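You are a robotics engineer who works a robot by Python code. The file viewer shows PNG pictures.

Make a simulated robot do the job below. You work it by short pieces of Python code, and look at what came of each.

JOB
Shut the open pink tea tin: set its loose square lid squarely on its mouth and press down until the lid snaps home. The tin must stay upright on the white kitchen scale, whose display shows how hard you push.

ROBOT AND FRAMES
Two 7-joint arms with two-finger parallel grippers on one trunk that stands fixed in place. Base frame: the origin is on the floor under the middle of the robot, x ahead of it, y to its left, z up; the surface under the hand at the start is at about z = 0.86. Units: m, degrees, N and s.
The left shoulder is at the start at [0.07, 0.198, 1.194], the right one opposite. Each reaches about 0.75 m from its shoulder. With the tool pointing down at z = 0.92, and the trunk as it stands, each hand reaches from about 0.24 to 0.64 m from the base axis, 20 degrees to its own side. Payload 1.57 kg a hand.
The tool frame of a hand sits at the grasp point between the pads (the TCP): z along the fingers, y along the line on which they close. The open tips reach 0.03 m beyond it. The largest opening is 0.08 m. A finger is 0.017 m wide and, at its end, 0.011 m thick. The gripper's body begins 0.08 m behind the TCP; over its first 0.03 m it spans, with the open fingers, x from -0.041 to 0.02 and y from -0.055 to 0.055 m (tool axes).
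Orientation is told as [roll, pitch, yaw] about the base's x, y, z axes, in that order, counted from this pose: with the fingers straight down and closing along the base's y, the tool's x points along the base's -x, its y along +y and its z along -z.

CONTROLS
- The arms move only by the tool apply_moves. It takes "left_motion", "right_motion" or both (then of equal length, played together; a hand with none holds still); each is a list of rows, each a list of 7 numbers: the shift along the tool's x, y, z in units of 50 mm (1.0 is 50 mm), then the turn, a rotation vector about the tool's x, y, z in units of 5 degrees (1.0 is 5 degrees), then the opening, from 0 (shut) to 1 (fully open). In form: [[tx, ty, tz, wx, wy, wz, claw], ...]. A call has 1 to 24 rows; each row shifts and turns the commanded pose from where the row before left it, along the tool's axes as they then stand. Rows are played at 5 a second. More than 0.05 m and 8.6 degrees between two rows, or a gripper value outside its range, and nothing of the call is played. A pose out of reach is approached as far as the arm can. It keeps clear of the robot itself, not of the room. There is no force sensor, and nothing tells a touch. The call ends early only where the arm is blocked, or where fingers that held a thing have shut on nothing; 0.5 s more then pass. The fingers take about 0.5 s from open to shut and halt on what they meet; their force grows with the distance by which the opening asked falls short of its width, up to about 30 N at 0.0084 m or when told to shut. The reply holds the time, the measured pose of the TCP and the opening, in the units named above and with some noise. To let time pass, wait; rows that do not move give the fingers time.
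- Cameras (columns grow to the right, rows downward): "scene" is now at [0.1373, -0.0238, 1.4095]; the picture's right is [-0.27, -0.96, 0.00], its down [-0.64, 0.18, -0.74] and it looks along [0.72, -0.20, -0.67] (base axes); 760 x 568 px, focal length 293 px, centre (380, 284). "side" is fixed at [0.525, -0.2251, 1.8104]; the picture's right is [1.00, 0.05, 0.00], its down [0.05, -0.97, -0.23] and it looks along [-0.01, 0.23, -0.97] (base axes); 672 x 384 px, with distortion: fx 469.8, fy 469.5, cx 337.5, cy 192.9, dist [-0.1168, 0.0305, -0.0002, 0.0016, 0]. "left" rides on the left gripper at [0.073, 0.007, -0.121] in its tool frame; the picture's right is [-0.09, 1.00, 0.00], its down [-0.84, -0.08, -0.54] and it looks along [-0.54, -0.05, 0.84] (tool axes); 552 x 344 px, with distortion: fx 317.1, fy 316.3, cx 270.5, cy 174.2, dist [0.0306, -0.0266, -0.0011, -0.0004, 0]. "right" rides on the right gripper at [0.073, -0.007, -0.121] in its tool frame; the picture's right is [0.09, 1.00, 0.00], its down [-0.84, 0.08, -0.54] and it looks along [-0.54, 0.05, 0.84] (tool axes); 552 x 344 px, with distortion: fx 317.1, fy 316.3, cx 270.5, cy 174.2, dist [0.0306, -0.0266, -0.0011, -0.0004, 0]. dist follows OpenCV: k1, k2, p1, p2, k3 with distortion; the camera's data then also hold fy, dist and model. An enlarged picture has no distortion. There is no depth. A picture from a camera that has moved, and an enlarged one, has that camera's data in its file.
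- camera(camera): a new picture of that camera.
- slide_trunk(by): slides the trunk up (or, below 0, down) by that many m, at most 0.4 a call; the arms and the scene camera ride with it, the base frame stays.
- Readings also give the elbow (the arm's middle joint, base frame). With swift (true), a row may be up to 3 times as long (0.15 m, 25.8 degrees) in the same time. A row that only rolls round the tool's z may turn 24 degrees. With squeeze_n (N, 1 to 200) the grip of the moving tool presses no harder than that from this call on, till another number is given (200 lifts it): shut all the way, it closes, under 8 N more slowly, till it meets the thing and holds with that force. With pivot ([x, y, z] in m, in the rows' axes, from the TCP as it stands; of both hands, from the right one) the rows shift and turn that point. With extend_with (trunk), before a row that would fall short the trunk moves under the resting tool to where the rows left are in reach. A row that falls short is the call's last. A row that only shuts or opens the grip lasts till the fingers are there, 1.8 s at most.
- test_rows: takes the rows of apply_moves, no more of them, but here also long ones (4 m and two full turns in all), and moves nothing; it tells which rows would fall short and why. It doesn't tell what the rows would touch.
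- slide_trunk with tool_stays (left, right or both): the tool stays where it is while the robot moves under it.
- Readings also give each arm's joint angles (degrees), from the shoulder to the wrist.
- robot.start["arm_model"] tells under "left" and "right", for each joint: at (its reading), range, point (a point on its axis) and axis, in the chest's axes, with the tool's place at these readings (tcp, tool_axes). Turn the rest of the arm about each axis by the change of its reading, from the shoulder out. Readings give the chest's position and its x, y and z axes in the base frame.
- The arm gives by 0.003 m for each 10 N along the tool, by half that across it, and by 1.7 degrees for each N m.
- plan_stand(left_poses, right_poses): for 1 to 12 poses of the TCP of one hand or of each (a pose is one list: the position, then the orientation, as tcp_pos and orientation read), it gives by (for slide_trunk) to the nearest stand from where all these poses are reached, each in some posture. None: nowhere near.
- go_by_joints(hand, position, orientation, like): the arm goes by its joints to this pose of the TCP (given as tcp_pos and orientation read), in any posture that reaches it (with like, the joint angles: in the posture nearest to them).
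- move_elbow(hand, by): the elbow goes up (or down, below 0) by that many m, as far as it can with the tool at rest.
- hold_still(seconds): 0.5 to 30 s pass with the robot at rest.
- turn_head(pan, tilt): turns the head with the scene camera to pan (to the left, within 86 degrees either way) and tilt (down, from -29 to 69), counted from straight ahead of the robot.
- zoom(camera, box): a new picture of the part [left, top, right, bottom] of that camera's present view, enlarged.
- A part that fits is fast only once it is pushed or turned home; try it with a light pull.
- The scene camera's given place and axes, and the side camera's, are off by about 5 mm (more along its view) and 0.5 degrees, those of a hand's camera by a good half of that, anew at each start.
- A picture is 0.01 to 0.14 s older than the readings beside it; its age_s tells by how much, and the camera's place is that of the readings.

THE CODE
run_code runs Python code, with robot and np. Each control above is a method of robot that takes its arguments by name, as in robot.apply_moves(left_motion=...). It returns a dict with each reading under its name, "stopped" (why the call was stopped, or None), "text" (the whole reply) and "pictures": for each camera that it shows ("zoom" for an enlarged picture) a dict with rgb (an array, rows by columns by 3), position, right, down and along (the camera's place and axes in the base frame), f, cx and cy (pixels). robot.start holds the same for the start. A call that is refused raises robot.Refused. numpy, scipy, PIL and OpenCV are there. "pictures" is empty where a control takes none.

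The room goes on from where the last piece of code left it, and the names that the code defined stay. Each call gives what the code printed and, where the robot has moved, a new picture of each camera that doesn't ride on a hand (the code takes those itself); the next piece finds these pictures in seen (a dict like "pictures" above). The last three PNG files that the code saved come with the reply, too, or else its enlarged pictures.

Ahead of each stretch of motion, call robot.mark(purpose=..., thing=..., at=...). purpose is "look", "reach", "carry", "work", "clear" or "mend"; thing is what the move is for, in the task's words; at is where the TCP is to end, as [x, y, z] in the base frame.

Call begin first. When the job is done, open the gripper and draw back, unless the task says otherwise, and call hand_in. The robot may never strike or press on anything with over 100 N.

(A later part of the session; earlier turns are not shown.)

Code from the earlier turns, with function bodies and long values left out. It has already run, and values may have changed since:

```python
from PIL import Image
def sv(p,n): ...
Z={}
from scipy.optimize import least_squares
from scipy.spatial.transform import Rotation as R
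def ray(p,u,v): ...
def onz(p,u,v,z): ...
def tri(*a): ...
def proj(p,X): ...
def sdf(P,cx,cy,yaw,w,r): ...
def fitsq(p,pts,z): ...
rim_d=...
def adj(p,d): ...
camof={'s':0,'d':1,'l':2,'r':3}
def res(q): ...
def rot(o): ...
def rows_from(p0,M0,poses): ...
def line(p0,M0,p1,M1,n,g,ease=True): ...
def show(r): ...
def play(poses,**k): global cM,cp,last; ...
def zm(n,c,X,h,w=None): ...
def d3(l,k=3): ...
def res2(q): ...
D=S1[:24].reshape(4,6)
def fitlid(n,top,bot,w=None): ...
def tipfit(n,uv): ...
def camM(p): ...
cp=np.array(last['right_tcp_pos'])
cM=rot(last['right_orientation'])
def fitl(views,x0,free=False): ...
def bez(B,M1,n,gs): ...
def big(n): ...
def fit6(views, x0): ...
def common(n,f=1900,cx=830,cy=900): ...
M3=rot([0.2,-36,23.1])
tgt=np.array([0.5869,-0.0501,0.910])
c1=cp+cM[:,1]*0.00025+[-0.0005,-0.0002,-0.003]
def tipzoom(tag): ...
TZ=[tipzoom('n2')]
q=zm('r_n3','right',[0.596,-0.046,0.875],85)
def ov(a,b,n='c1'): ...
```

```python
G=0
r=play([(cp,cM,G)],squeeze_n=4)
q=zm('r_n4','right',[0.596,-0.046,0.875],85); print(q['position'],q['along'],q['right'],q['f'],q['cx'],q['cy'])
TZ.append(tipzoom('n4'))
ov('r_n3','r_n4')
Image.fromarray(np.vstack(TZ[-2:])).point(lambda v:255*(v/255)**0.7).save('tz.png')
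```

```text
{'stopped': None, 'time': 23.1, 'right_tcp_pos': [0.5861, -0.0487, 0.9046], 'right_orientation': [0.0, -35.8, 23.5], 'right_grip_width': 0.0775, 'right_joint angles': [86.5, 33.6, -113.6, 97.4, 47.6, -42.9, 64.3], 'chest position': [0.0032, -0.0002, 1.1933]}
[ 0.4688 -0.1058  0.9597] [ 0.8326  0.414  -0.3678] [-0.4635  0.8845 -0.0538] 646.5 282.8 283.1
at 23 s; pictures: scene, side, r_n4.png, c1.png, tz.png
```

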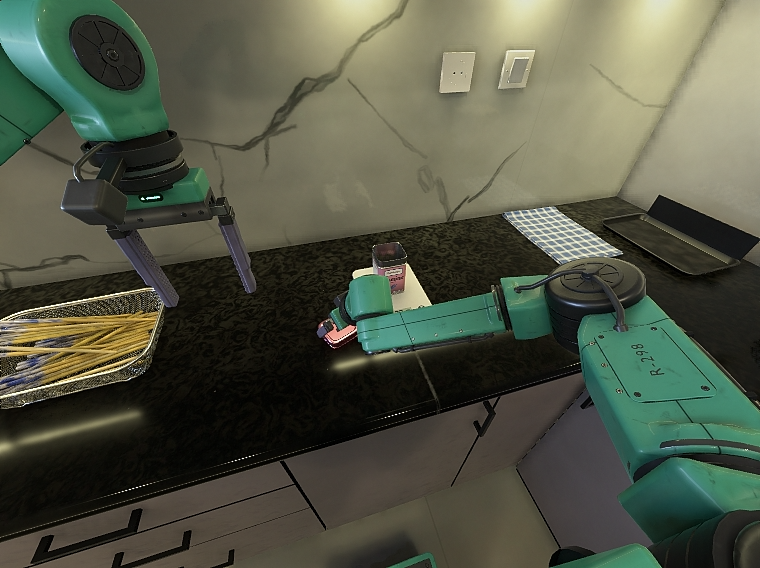

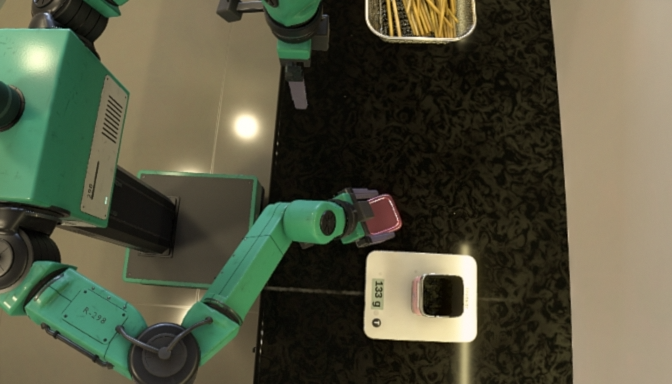

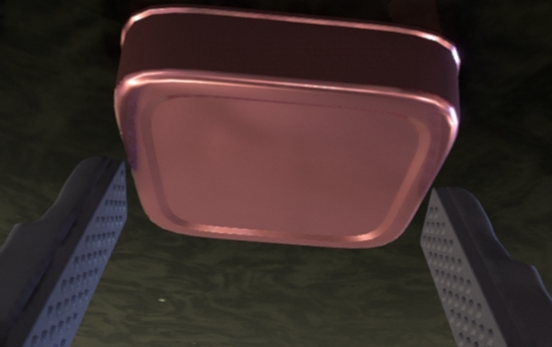

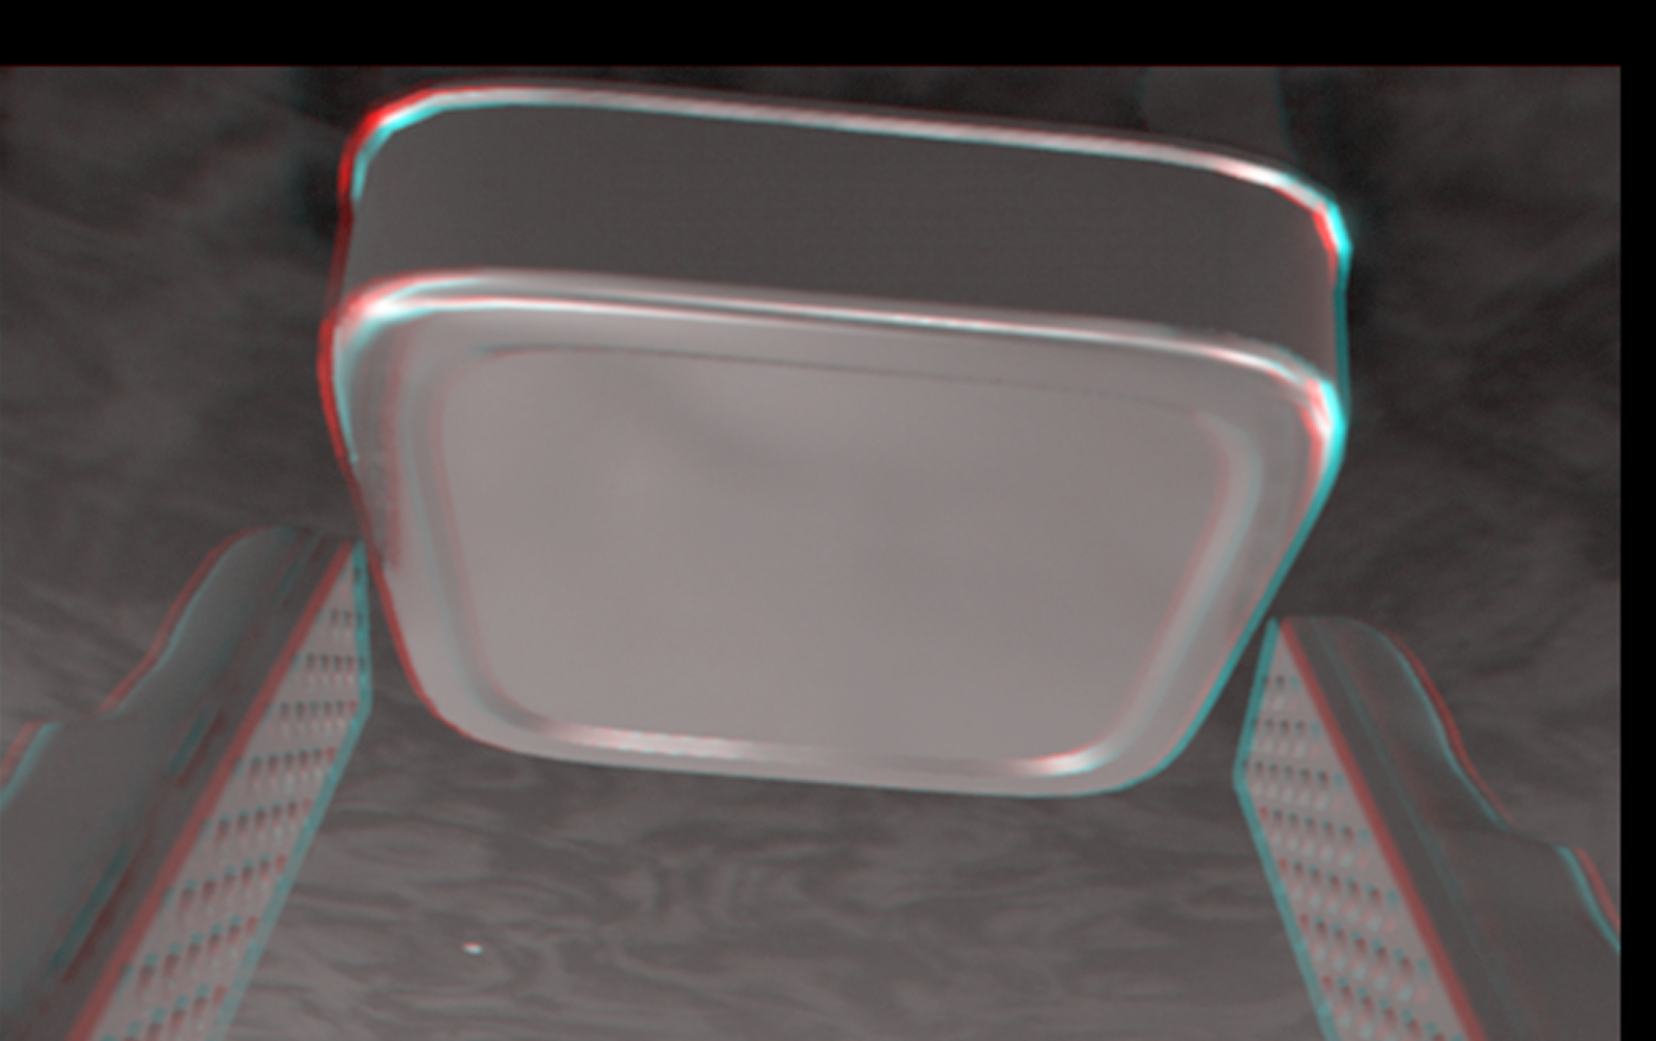

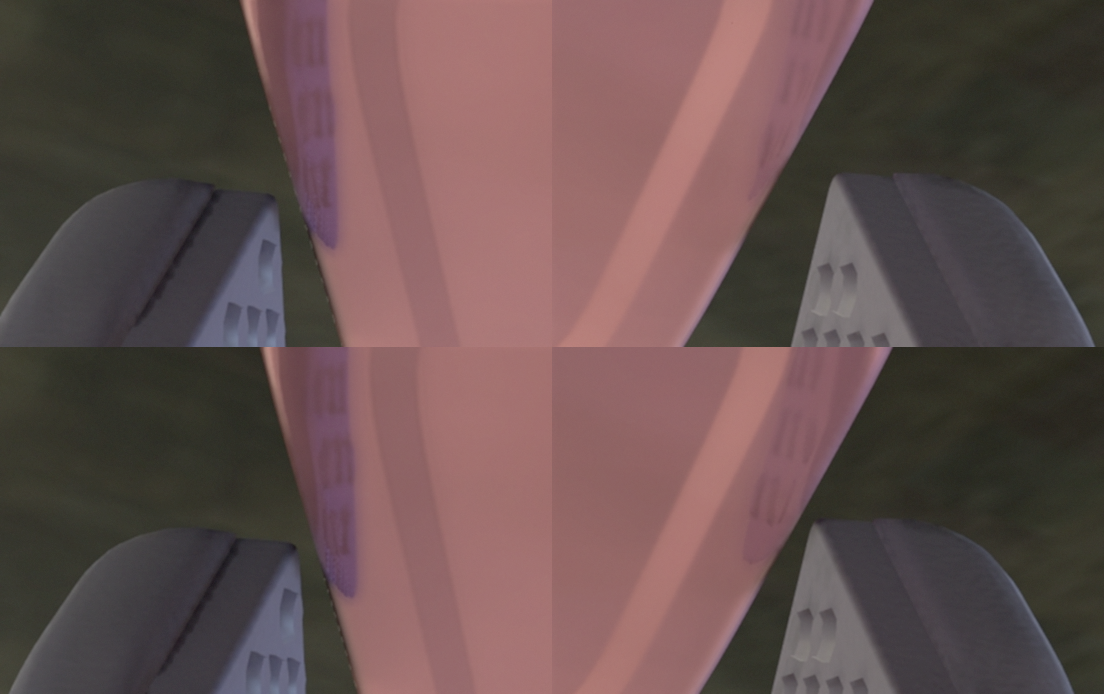

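```python
print(last['chest axes'])
robot.mark(purpose='carry',thing='square lid',at=[0.69,-0.2,1.045])
Lc=cp+0.012*np.array([np.cos(np.radians(23.1)),np.sin(np.radians(23.1)),0]); poses=[]
for i in range(1,13):
    t=i/12;t=t*t*(3-2*t); tz=1-(1-t)**2; yaw=23.1*(1-t*t*(3-2*t))
    poses.append((Lc+[0.01*t,0,0.018*tz]-0.012*np.array([np.cos(np.radians(yaw)),np.sin(np.radians(yaw)),0]),rot([0.2,-36,yaw]),G))
r=play(poses)
q=zm('r_n5','right',[0.606,-0.046,0.893],85); print(q['position'],q['along'],q['right'],q['f'],q['cx'],q['cy'])
TZ.append(tipzoom('n5'))
ov('r_n4','r_n5')
Image.fromarray(np.vstack(TZ[-2:])).point(lambda v:255*(v/255)**0.7).save('tz.png')
```

```text
[[1.0, 0.0, -0.0032], [0.0, 1.0, 0.0], [0.0032, 0.0, 1.0]]
{'stopped': None, 'time': 25.5, 'right_tcp_pos': [0.5944, -0.0454, 0.9225], 'right_orientation': [0.1, -36.2, 0.1], 'right_grip_width': 0.0775, 'right_joint angles': [85.8, 25.6, -109.9, 94.1, 44.8, -61.0, 87.4], 'chest position': [0.005, -0.0006, 1.1921]}
[ 0.4651 -0.0516  0.9772] [ 0.9308  0.0555 -0.361 ] [-0.0791  0.9956 -0.0509] 644.1 281.8 284.7
at 26 s; pictures: scene, side, r_n5.png, c1.png, tz.png
```

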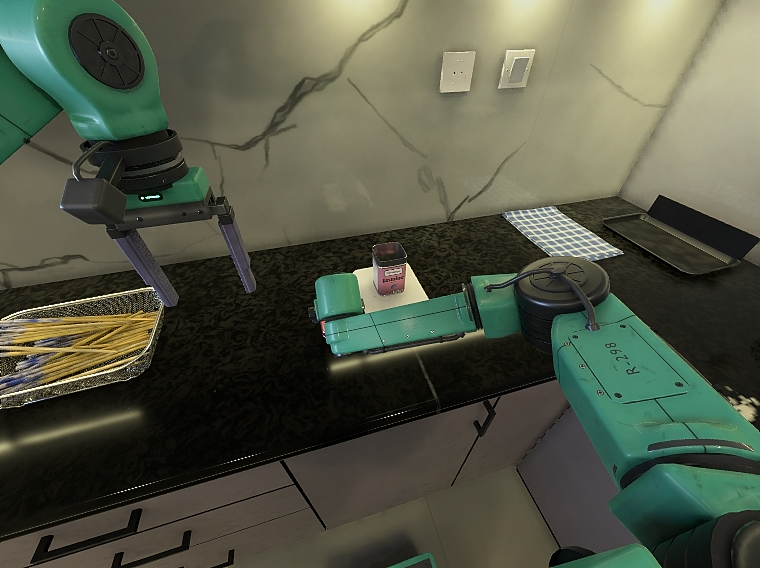

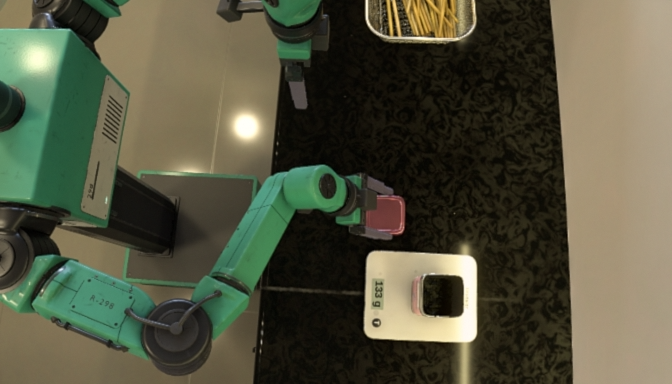

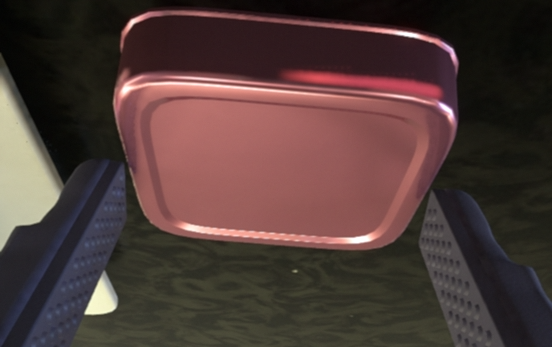

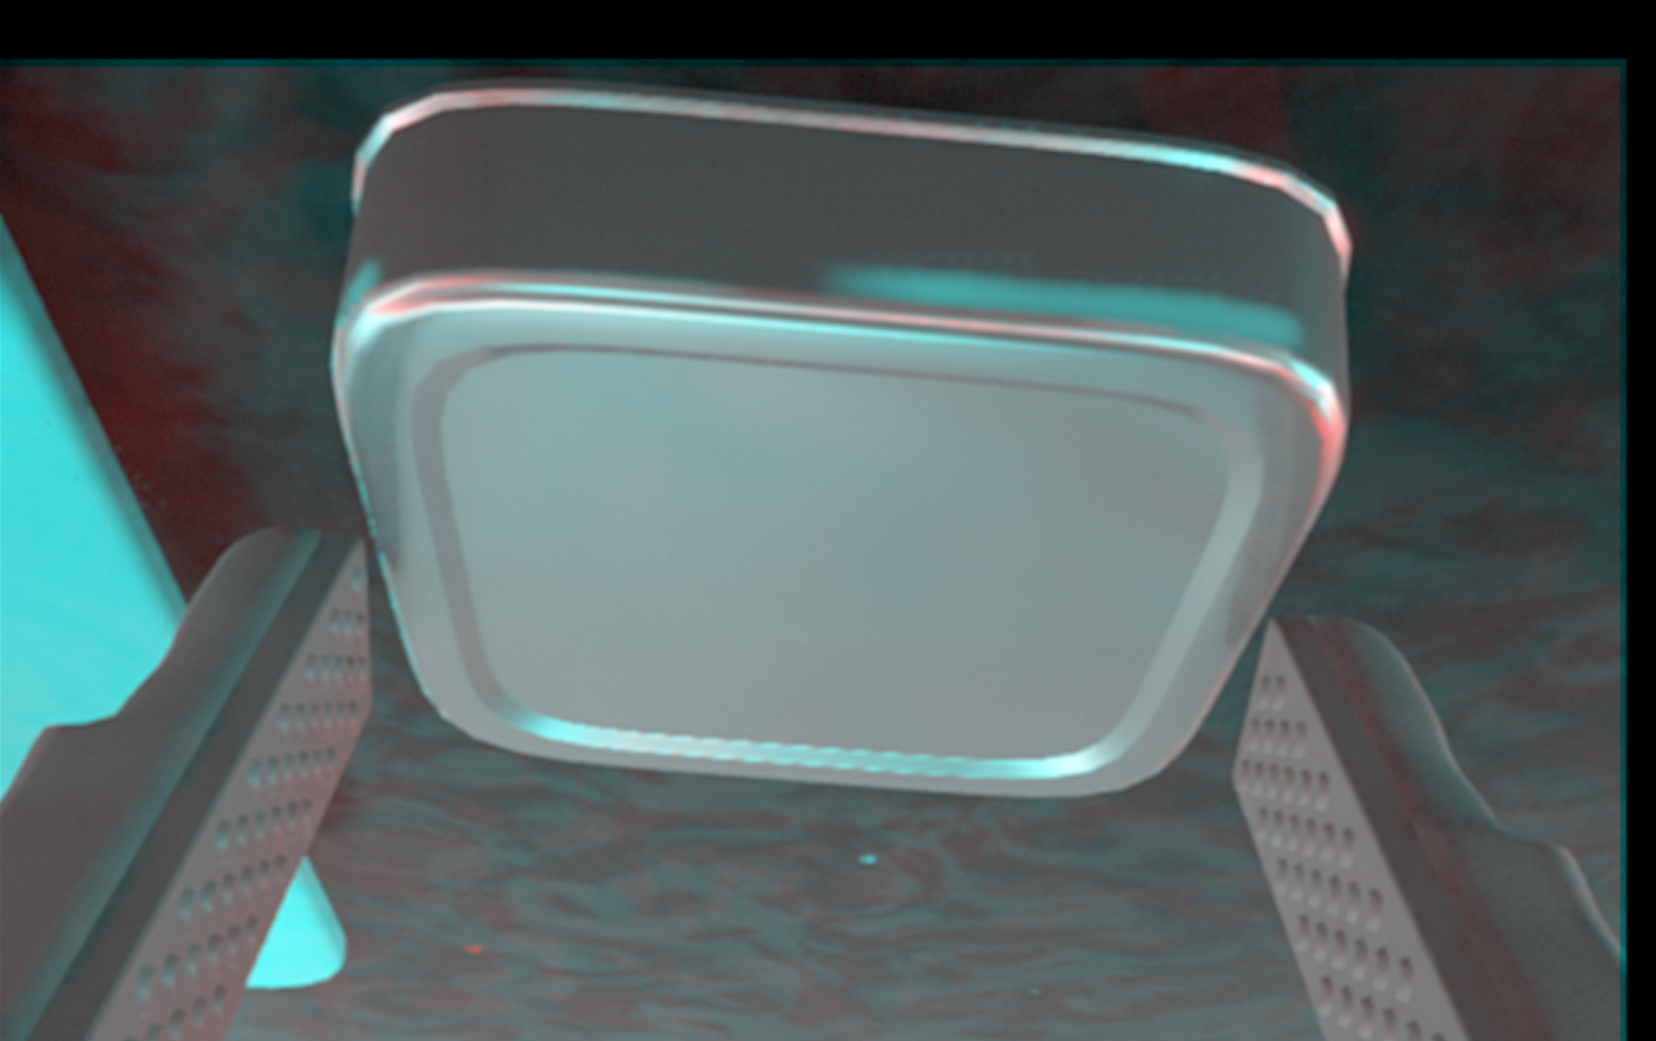

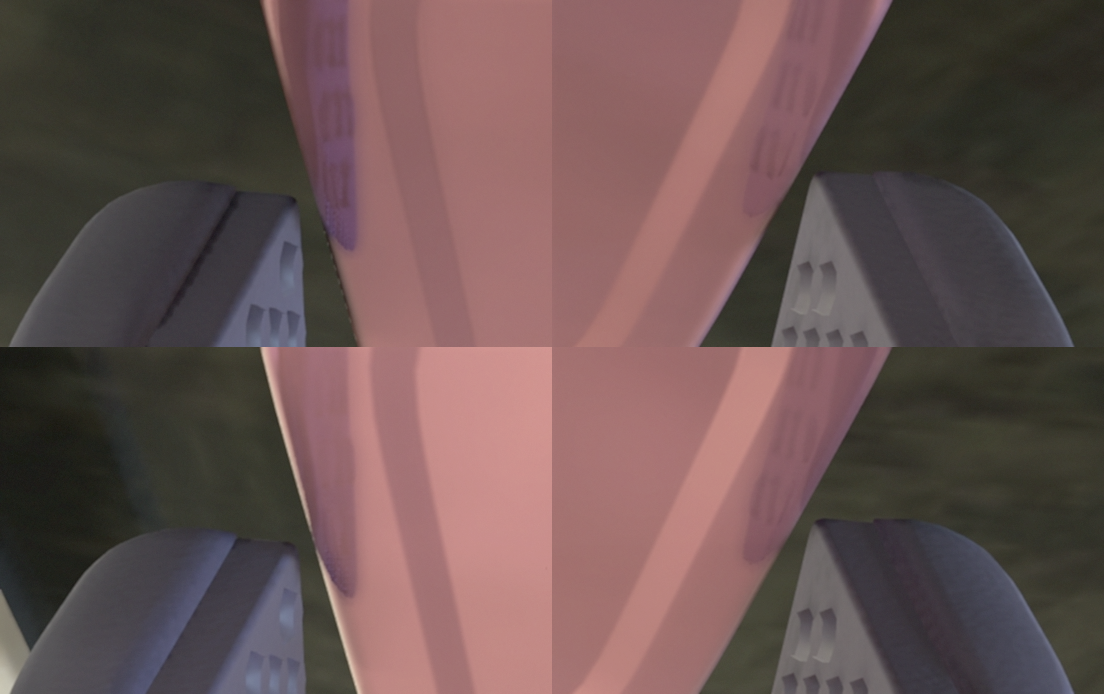

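```python
def trap(n,a=0.25):
    t=(np.arange(n)+0.5)/n; v=np.minimum(1,np.minimum(t,1-t)/a); return np.cumsum(v)/v.sum()
def slow(B,M1,n):
    tt=np.linspace(0,1,400)[:,None]; C=(1-tt)**3*B[0]+3*tt*(1-tt)**2*B[1]+3*tt*tt*(1-tt)*B[2]+tt**3*B[3]
    s=np.r_[0,np.cumsum(np.linalg.norm(np.diff(C,axis=0),axis=1))]; s/=s[-1]; rv=R.from_matrix(cM.T@M1).as_rotvec()
    return [(np.array([np.interp(u,s,C[:,k]) for k in range(3)]),cM@R.from_rotvec(rv*u).as_matrix(),G) for u in trap(n)]
e1=np.array([0.655,-0.065,1.038]); e2=np.array([0.691,-0.2,1.044])
P1=slow([cp,cp+[0.005,0,0.04],e1-[0.025,-0.012,0.03],e1],cM,22)
t=robot.test_rows(right_motion=rows_from(cp,cM,P1+[(e2,cM,G),(e2-[0,0,0.035],cM,G)]))['text']; print(t)
if 'every row' in t:
    r=play(P1)
    q=zm('r_n6','right',cp+[0.011,0,-0.028],85); print(q['position'],q['along'],q['right'],q['f'],q['cx'],q['cy'])
    TZ.append(tipzoom('n6')); ov('r_n5','r_n6')
    Image.fromarray(np.vstack(TZ[-2:])).point(lambda v:255*(v/255)**0.7).save('tz.png')
```

```text
every row is in reach
{'stopped': None, 'time': 30.1, 'right_tcp_pos': [0.6553, -0.0632, 1.0383], 'right_orientation': [0.3, -35.9, 0.2], 'right_grip_width': 0.0775, 'right_joint angles': [95.6, 22.3, -100.6, 81.1, 63.2, -65.1, 67.3], 'chest position': [0.0042, 0.0002, 1.1947]}
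[ 0.5262 -0.0705  1.0943] [ 0.9301  0.0541 -0.3634] [-0.0782  0.9956 -0.052 ] 644.1 281.8 284.7
at 30 s; pictures: scene, side, r_n6.png, c1.png, tz.png
```

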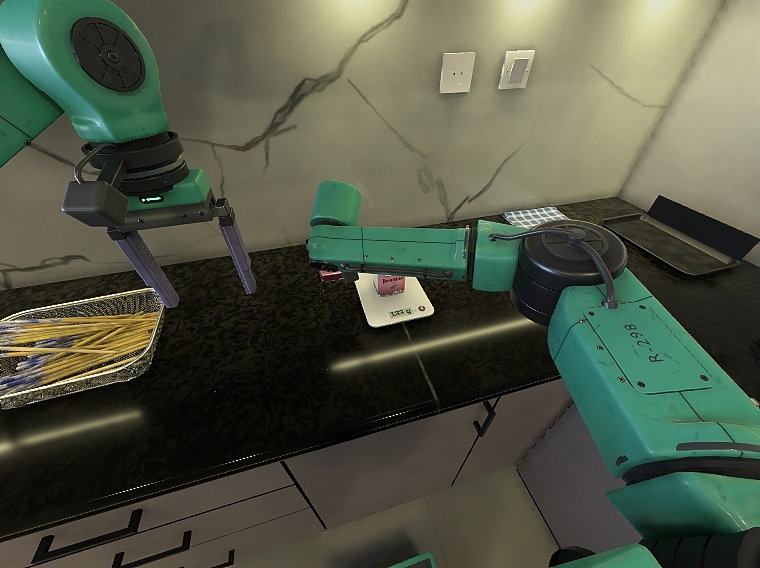

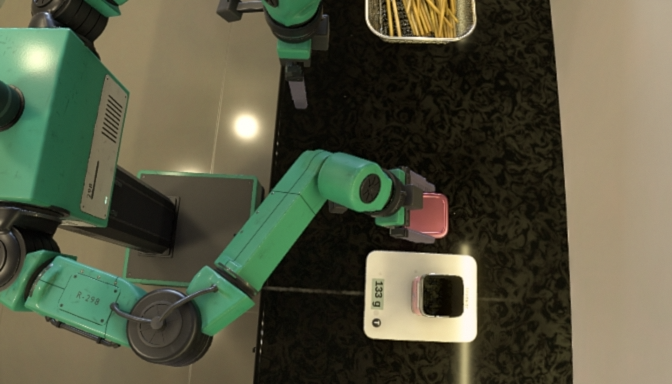

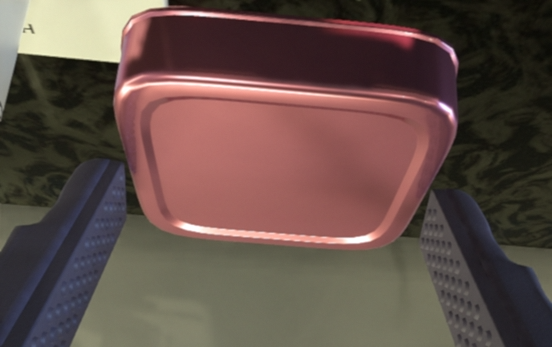

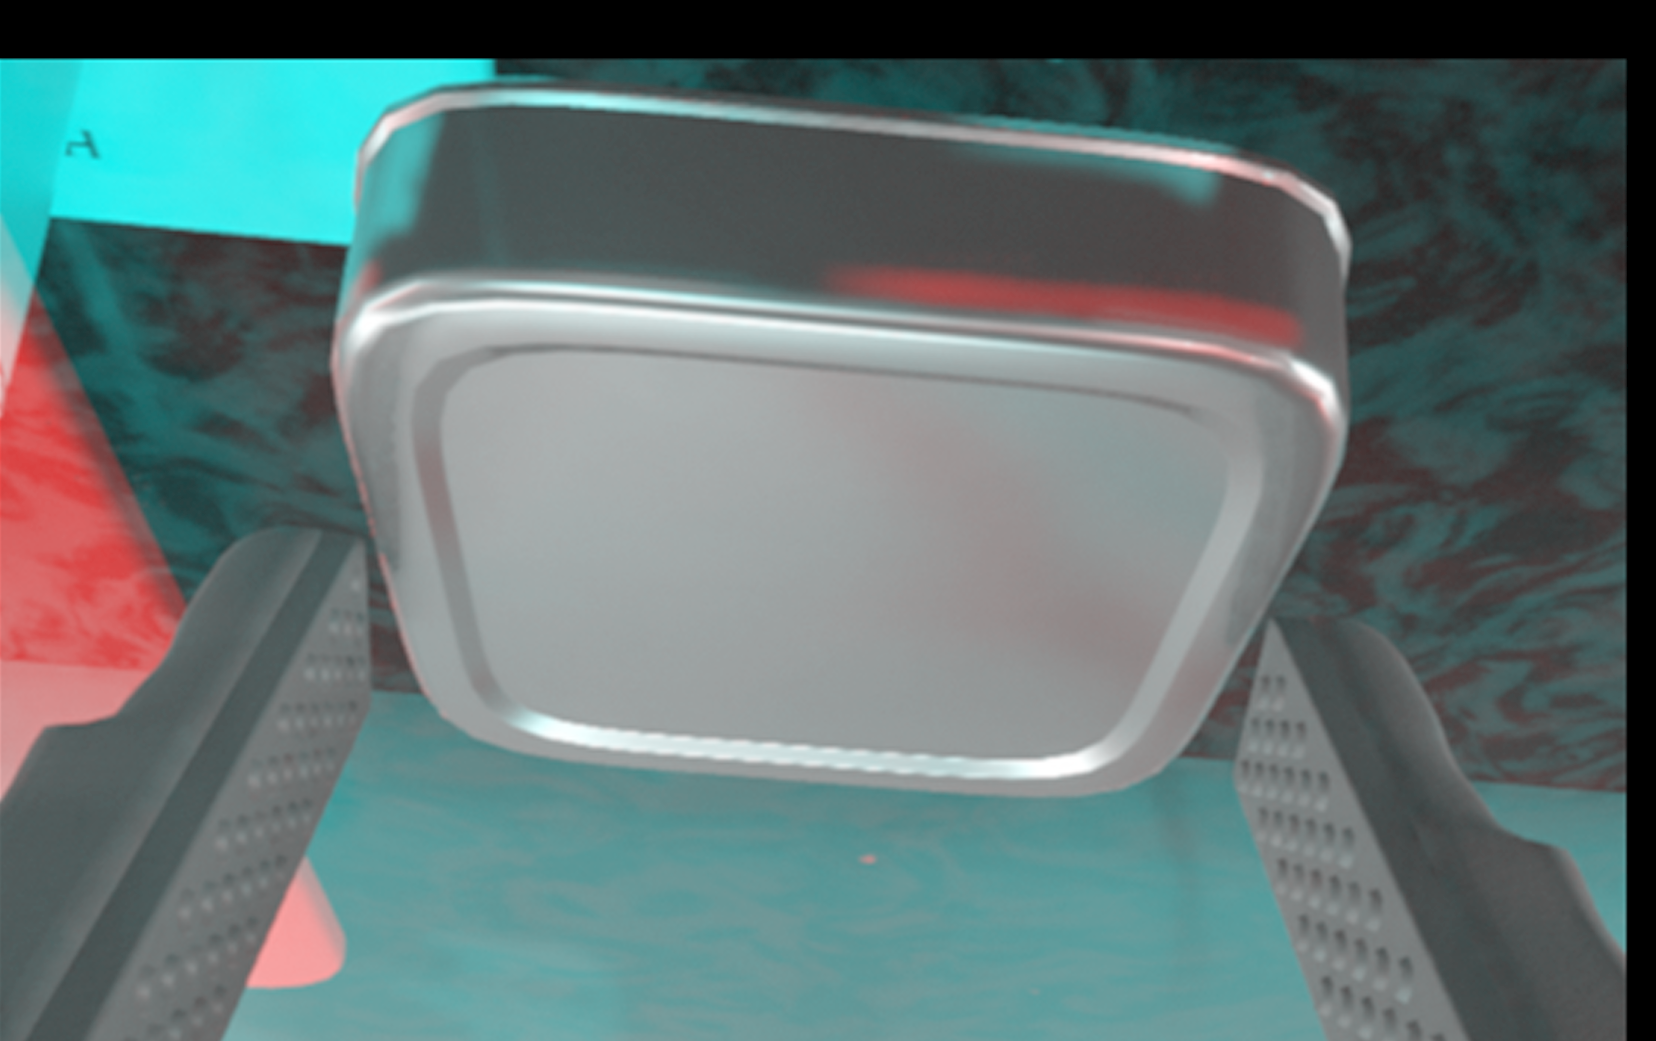

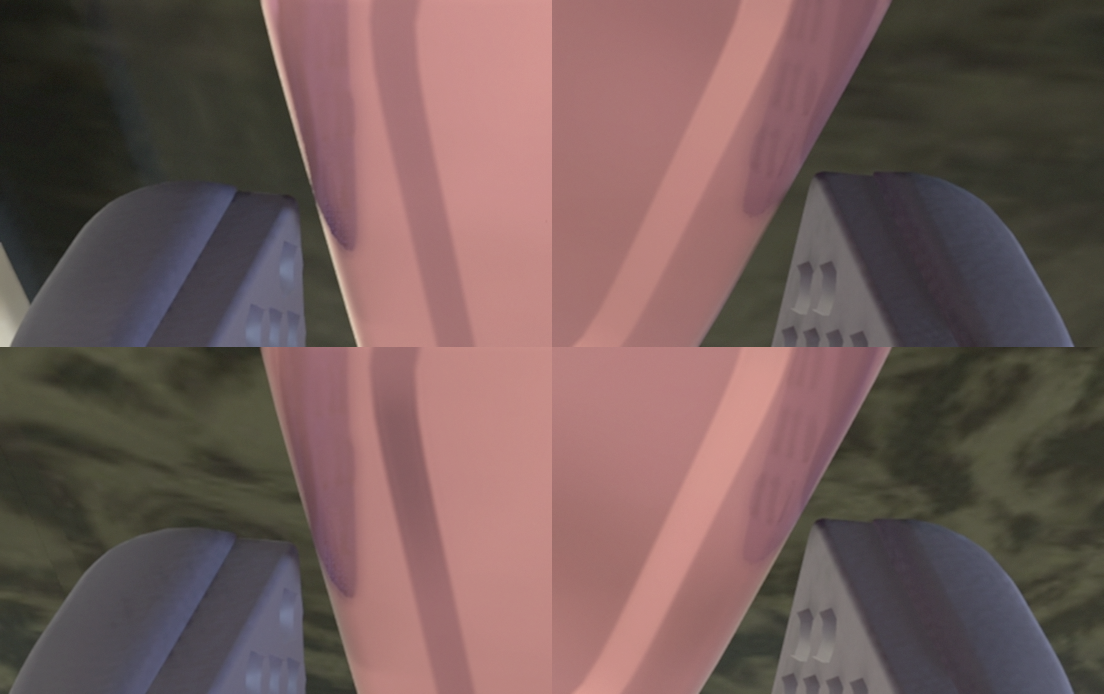

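```python
e2=np.array([0.691,-0.2005,1.046])
r=play(slow([cp,cp+[0.02,-0.025,0.016],e2+[0,0.05,0.006],e2],rot([0.1,-36,0.0]),22))
q=zm('r_t1','right',[0.68,-0.2006,1.003],100); print(q['position'],q['along'],q['right'],q['f'],q['cx'],q['cy']); big('r_t1')
zm('d_t1','side',[0.707,-0.203,1.0],35); zm('s_t1','scene',[0.699,-0.2006,0.98],35);
```

```text
{'stopped': None, 'time': 34.8, 'right_tcp_pos': [0.6916, -0.199, 1.0473], 'right_orientation': [0.3, -35.9, 0.2], 'right_grip_width': 0.0775, 'right_joint angles': [96.8, 34.4, -100.4, 73.8, 71.8, -58.1, 46.7], 'chest position': [0.0046, -0.0009, 1.1915]}
[ 0.5622 -0.2062  1.1026] [ 0.9306  0.0558 -0.3617] [-0.0796  0.9955 -0.0511] 548.6 272.3 309.3
at 35 s; pictures: scene, side, r_t1.png, d_t1.png, s_t1.png
```

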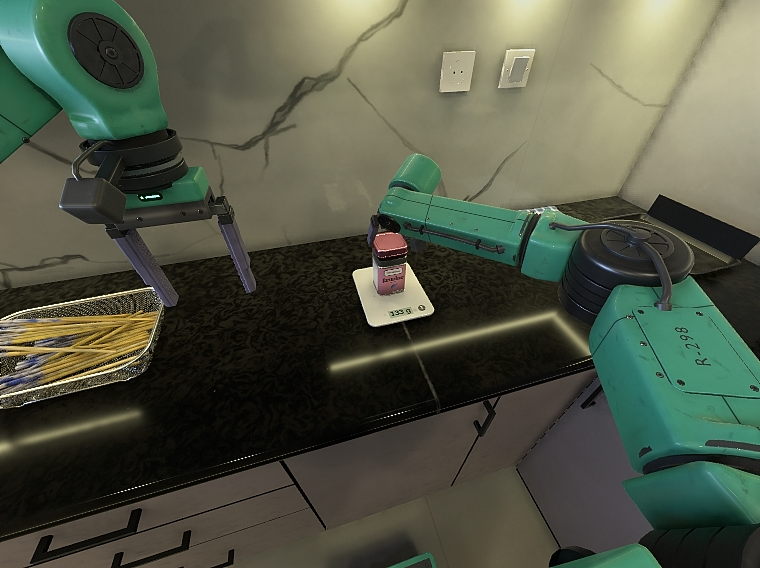

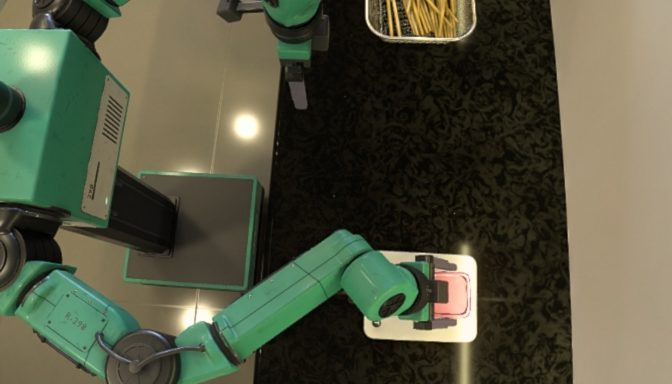

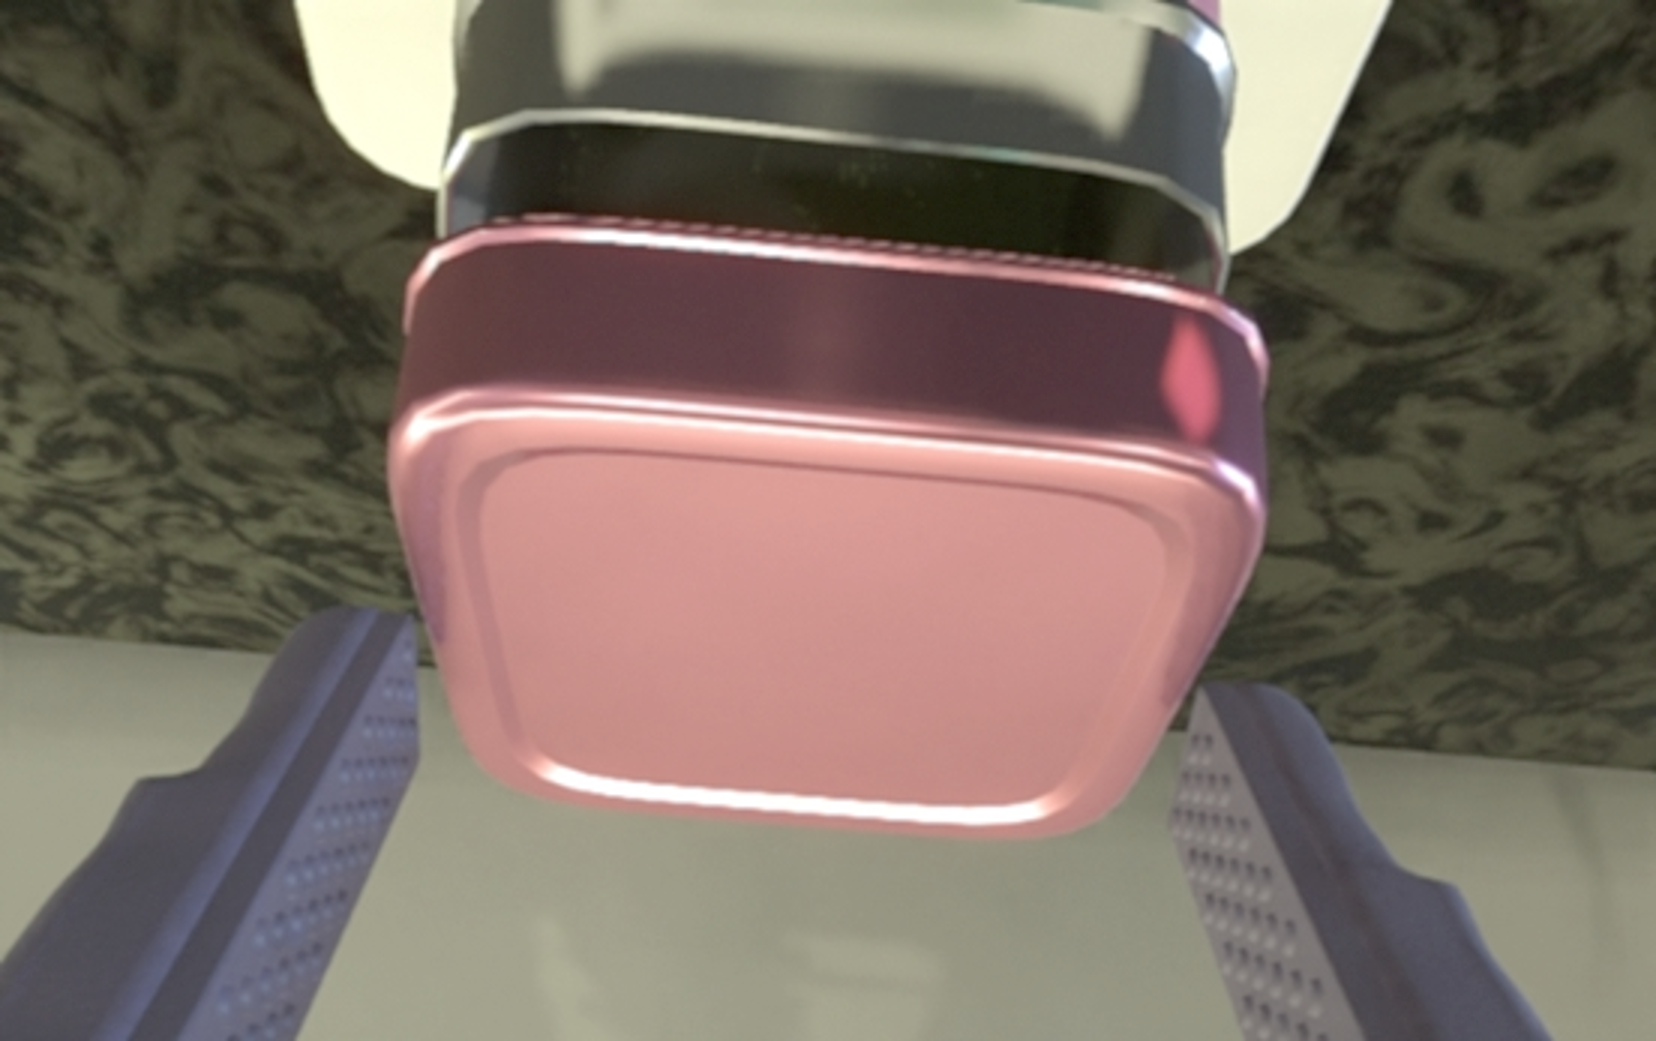

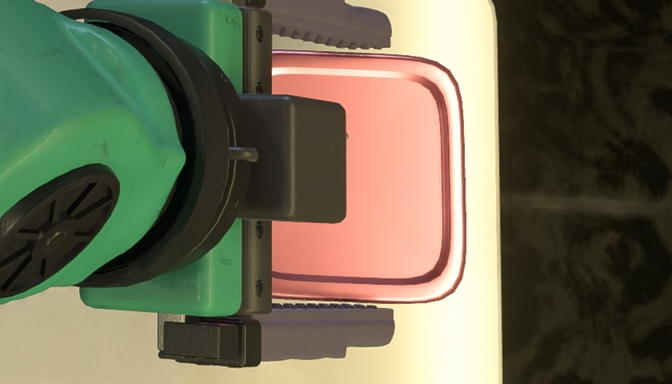

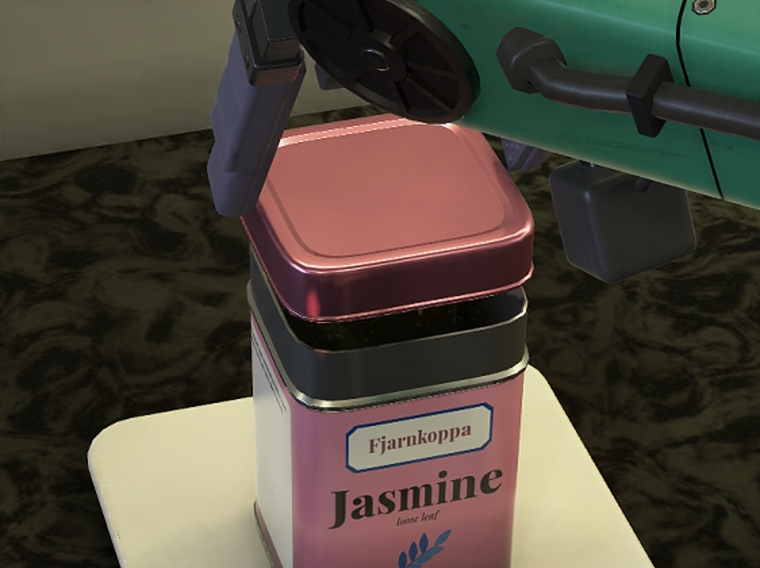

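```python
def rel(views,x0):
    # q: tin x,y,z,yaw ; lid dx,dy,dz(bottom over rim),yaw ; per-view shifts
    def f(q):
        o=[]; cs=sorted({v[0][0] for v in views})
        for n,kind,pts,sg in views:
            i=cs.index(n[0]); p=adj(Z[n],D[camof[n[0]]]); p['position']=p['position']+q[10+3*i:13+3*i]
            if kind=='rim': z=q[2]; m=(q[0],q[1],q[3],q[8],0.0122)
            elif kind=='lb': z=q[2]+q[6]; m=(q[0]+q[4],q[1]+q[5],q[7],q[9],0.0132)
            else: z=q[2]+q[6]+0.0173; m=(q[0]+q[4],q[1]+q[5],q[7],0.0748,0.0126)
            o.append(sdf(np.array([onz(p,u,v,z) for u,v in pts]),*m)*1000/sg)
        o.append(q[10:]/0.002); o.append([(q[8]-0.0717)/0.0003,(q[9]-0.0752)/0.0005])
        return np.concatenate(o)
    nc=len({v[0][0] for v in views})
    s=least_squares(f,np.r_[x0,0.0717,0.0752,np.zeros(3*nc)],x_scale=np.r_[[.001,.001,.001,1]*2,.001,.001,[.001]*3*nc])
    print(s.x[:4],s.x[4:8],s.x[8:10],s.x[10:],np.std(s.fun).round(2)); print(np.sqrt(np.diag(np.linalg.inv(s.jac.T@s.jac)))[4:8]); return s.x
VV=[('d_tin2','rim',rim_d,.4),
('d_t1','lt',[(290,50),(350,52),(410,56),(440,66),(458,85),(465,130),(466,190),(466,250),(458,283),(440,299),(400,304),(340,303),(285,301)],.4),
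('s_t1','rim',[(262,280),(280,313),(296,338),(325,351),(360,349),(420,339),(480,329),(512,319),(527,303)],.4),
('s_t1','lb',[(255,256),(275,295),(292,314),(320,323),(370,317),(430,306),(490,295),(522,284),(533,268)],.4),
('r_t1','rim',d3([(442,200),(452,160),(470,137),(530,118),(610,116),(750,128),(900,141),(1080,160),(1160,181),(1208,212),(1224,255)]),.3),
('r_t1','lb',d3([(420,262),(440,241),(500,220),(570,214),(700,224),(850,238),(1000,253),(1120,267),(1200,287),(1250,320)]),.3),
('r_t1','lt',d3([(388,470),(410,570),(440,670),(470,750),(520,792),(600,810),(800,827),(1010,839),(1080,828),(1130,785),(1190,690),(1255,560),(1225,462),(1140,436),(830,408),(530,384),(450,395)]),.5)]
x=rel(VV,[0.699,-0.2006,0.992,0,0,0,0.012,0])
```

```text
[ 0.6978 -0.1998  0.9941  0.1278] [0.0008 0.0011 0.012  0.5674] [0.0713 0.0752] [-0.0001  0.001  -0.0021 -0.0026  0.0002  0.0029  0.0027 -0.0012 -0.0009] 1.19
[0.0003 0.0001 0.0003 0.227 ]
at 35 s; pictures: none, as the robot has not moved
```

```python
r=play(line(cp,cM,cp+[-0.0008,-0.0010,-0.009],rot([0.0,-36,-0.3]),5,G))
q=zm('r_t2','right',[0.668,-0.2006,0.997],90); print(q['position'],q['along'],q['right'],q['f'],q['cx'],q['cy']); big('r_t2')
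zm('d_t2','side',[0.707,-0.203,1.0],35); zm('s_t2','scene',[0.68,-0.2006,0.945],47);
```

```text
{'stopped': None, 'time': 36.3, 'right_tcp_pos': [0.6903, -0.2011, 1.0389], 'right_orientation': [0.2, -36.0, -0.4], 'right_grip_width': 0.0775, 'right_joint angles': [95.9, 34.8, -100.6, 74.4, 70.6, -57.5, 48.0], 'chest position': [0.0045, -0.001, 1.1915]}
[ 0.5604 -0.2061  1.0939] [ 0.9305  0.0478 -0.3631] [-0.0704  0.9963 -0.0493] 609.0 264.3 343.4
at 36 s; pictures: scene, side, r_t2.png, d_t2.png, s_t2.png
```

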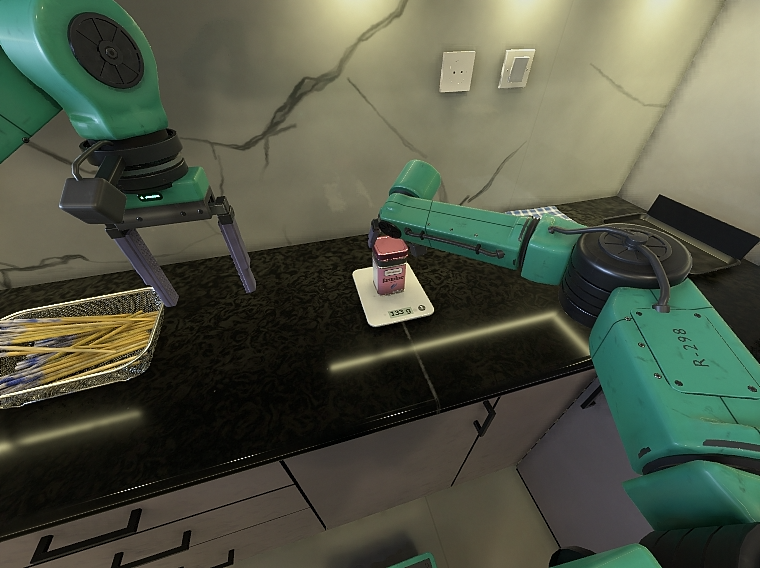

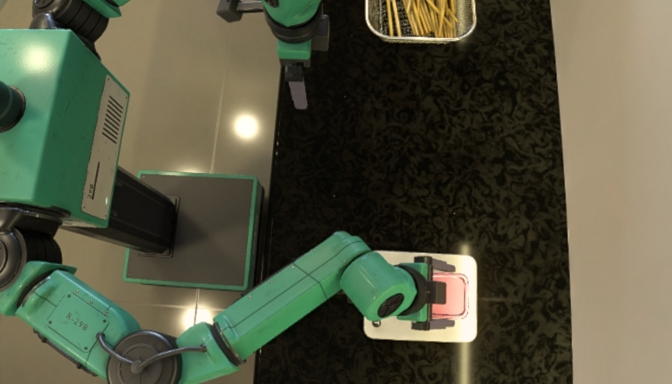

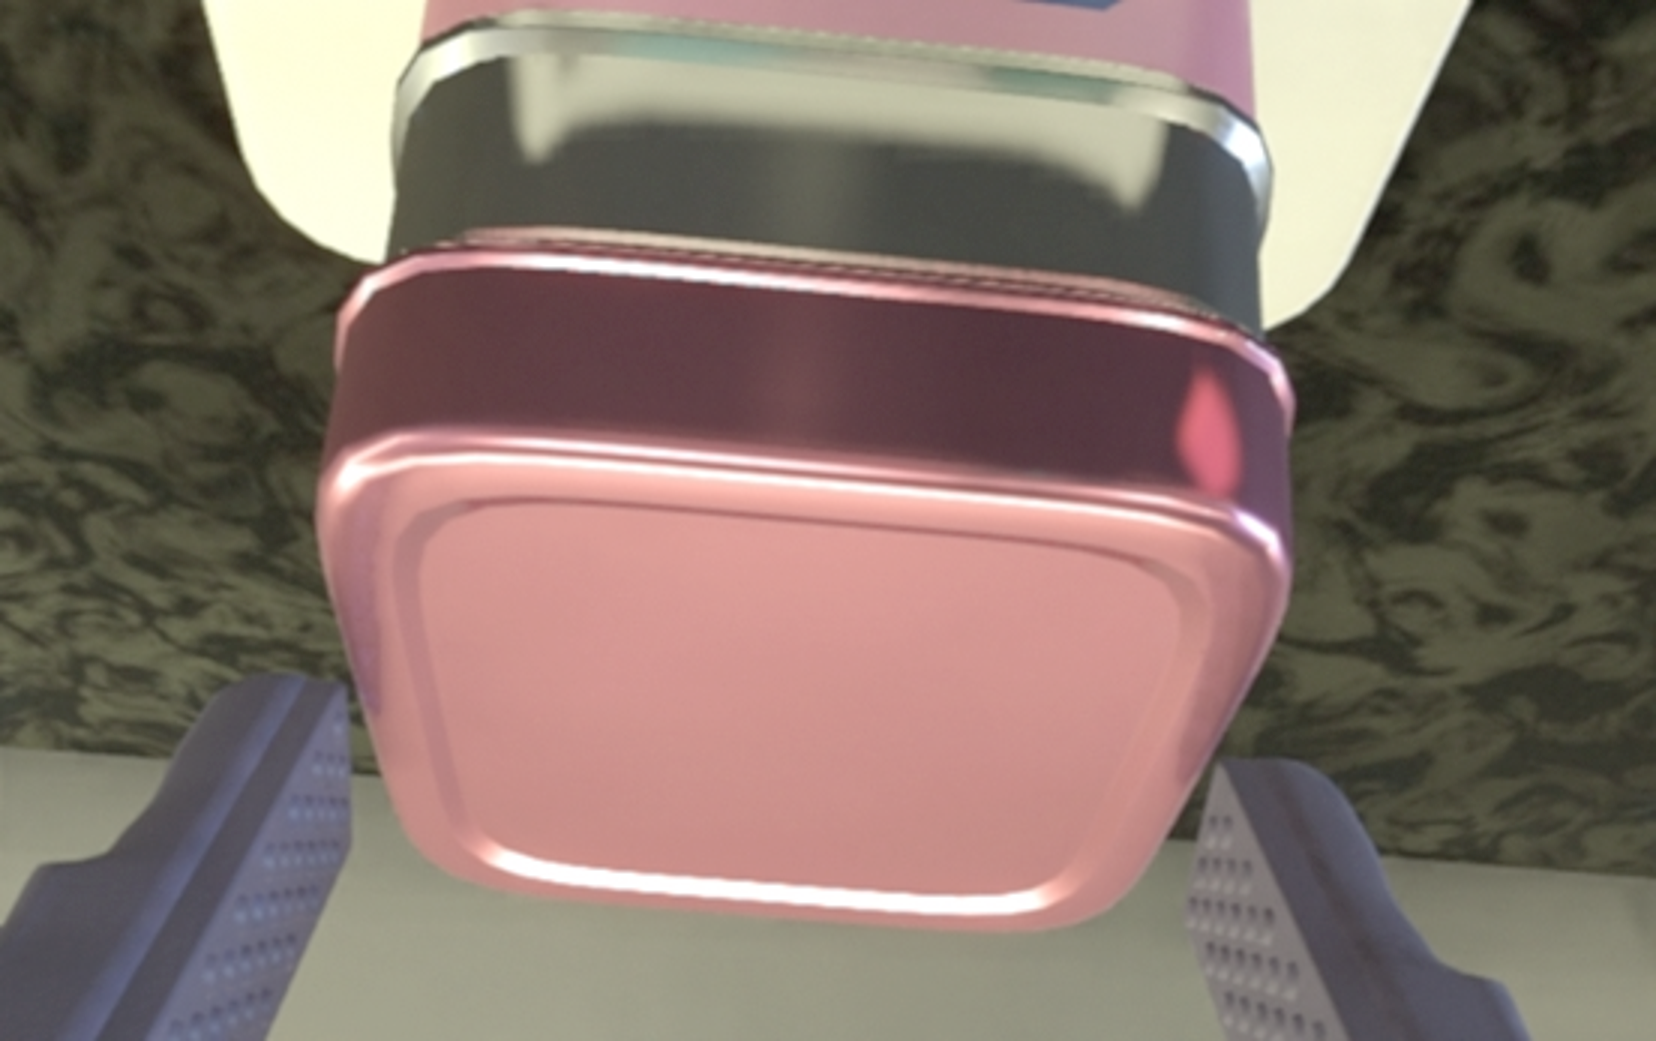

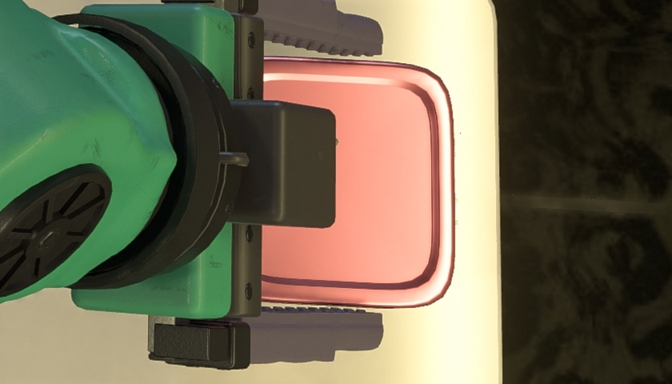

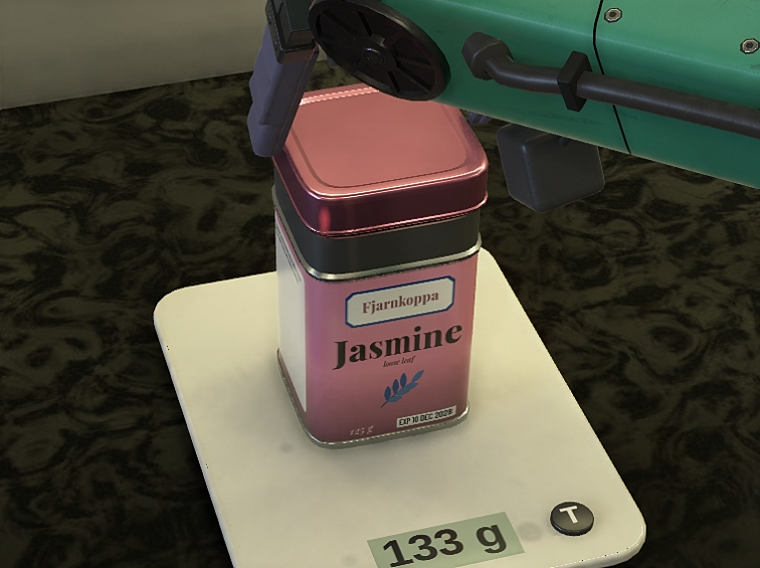

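```python
def look(tag):
    q=zm('r_'+tag,'right',[0.668,-0.2006,0.99],90); big('r_'+tag)
    zm('s_'+tag,'scene',[0.67,-0.2006,0.94],47)
r=play(line(cp,cM,cp+[0,0.00025,-0.0065],cM,4,G)); look('t3')
```

```text
{'stopped': None, 'time': 37.6, 'right_tcp_pos': [0.6902, -0.1999, 1.0325], 'right_orientation': [0.3, -35.9, -0.3], 'right_grip_width': 0.0775, 'right_joint angles': [95.2, 34.8, -100.8, 74.4, 70.1, -56.9, 48.3], 'chest position': [0.0045, -0.0009, 1.1915]}
at 38 s; pictures: scene, side, r_t3.png, s_t3.png
```

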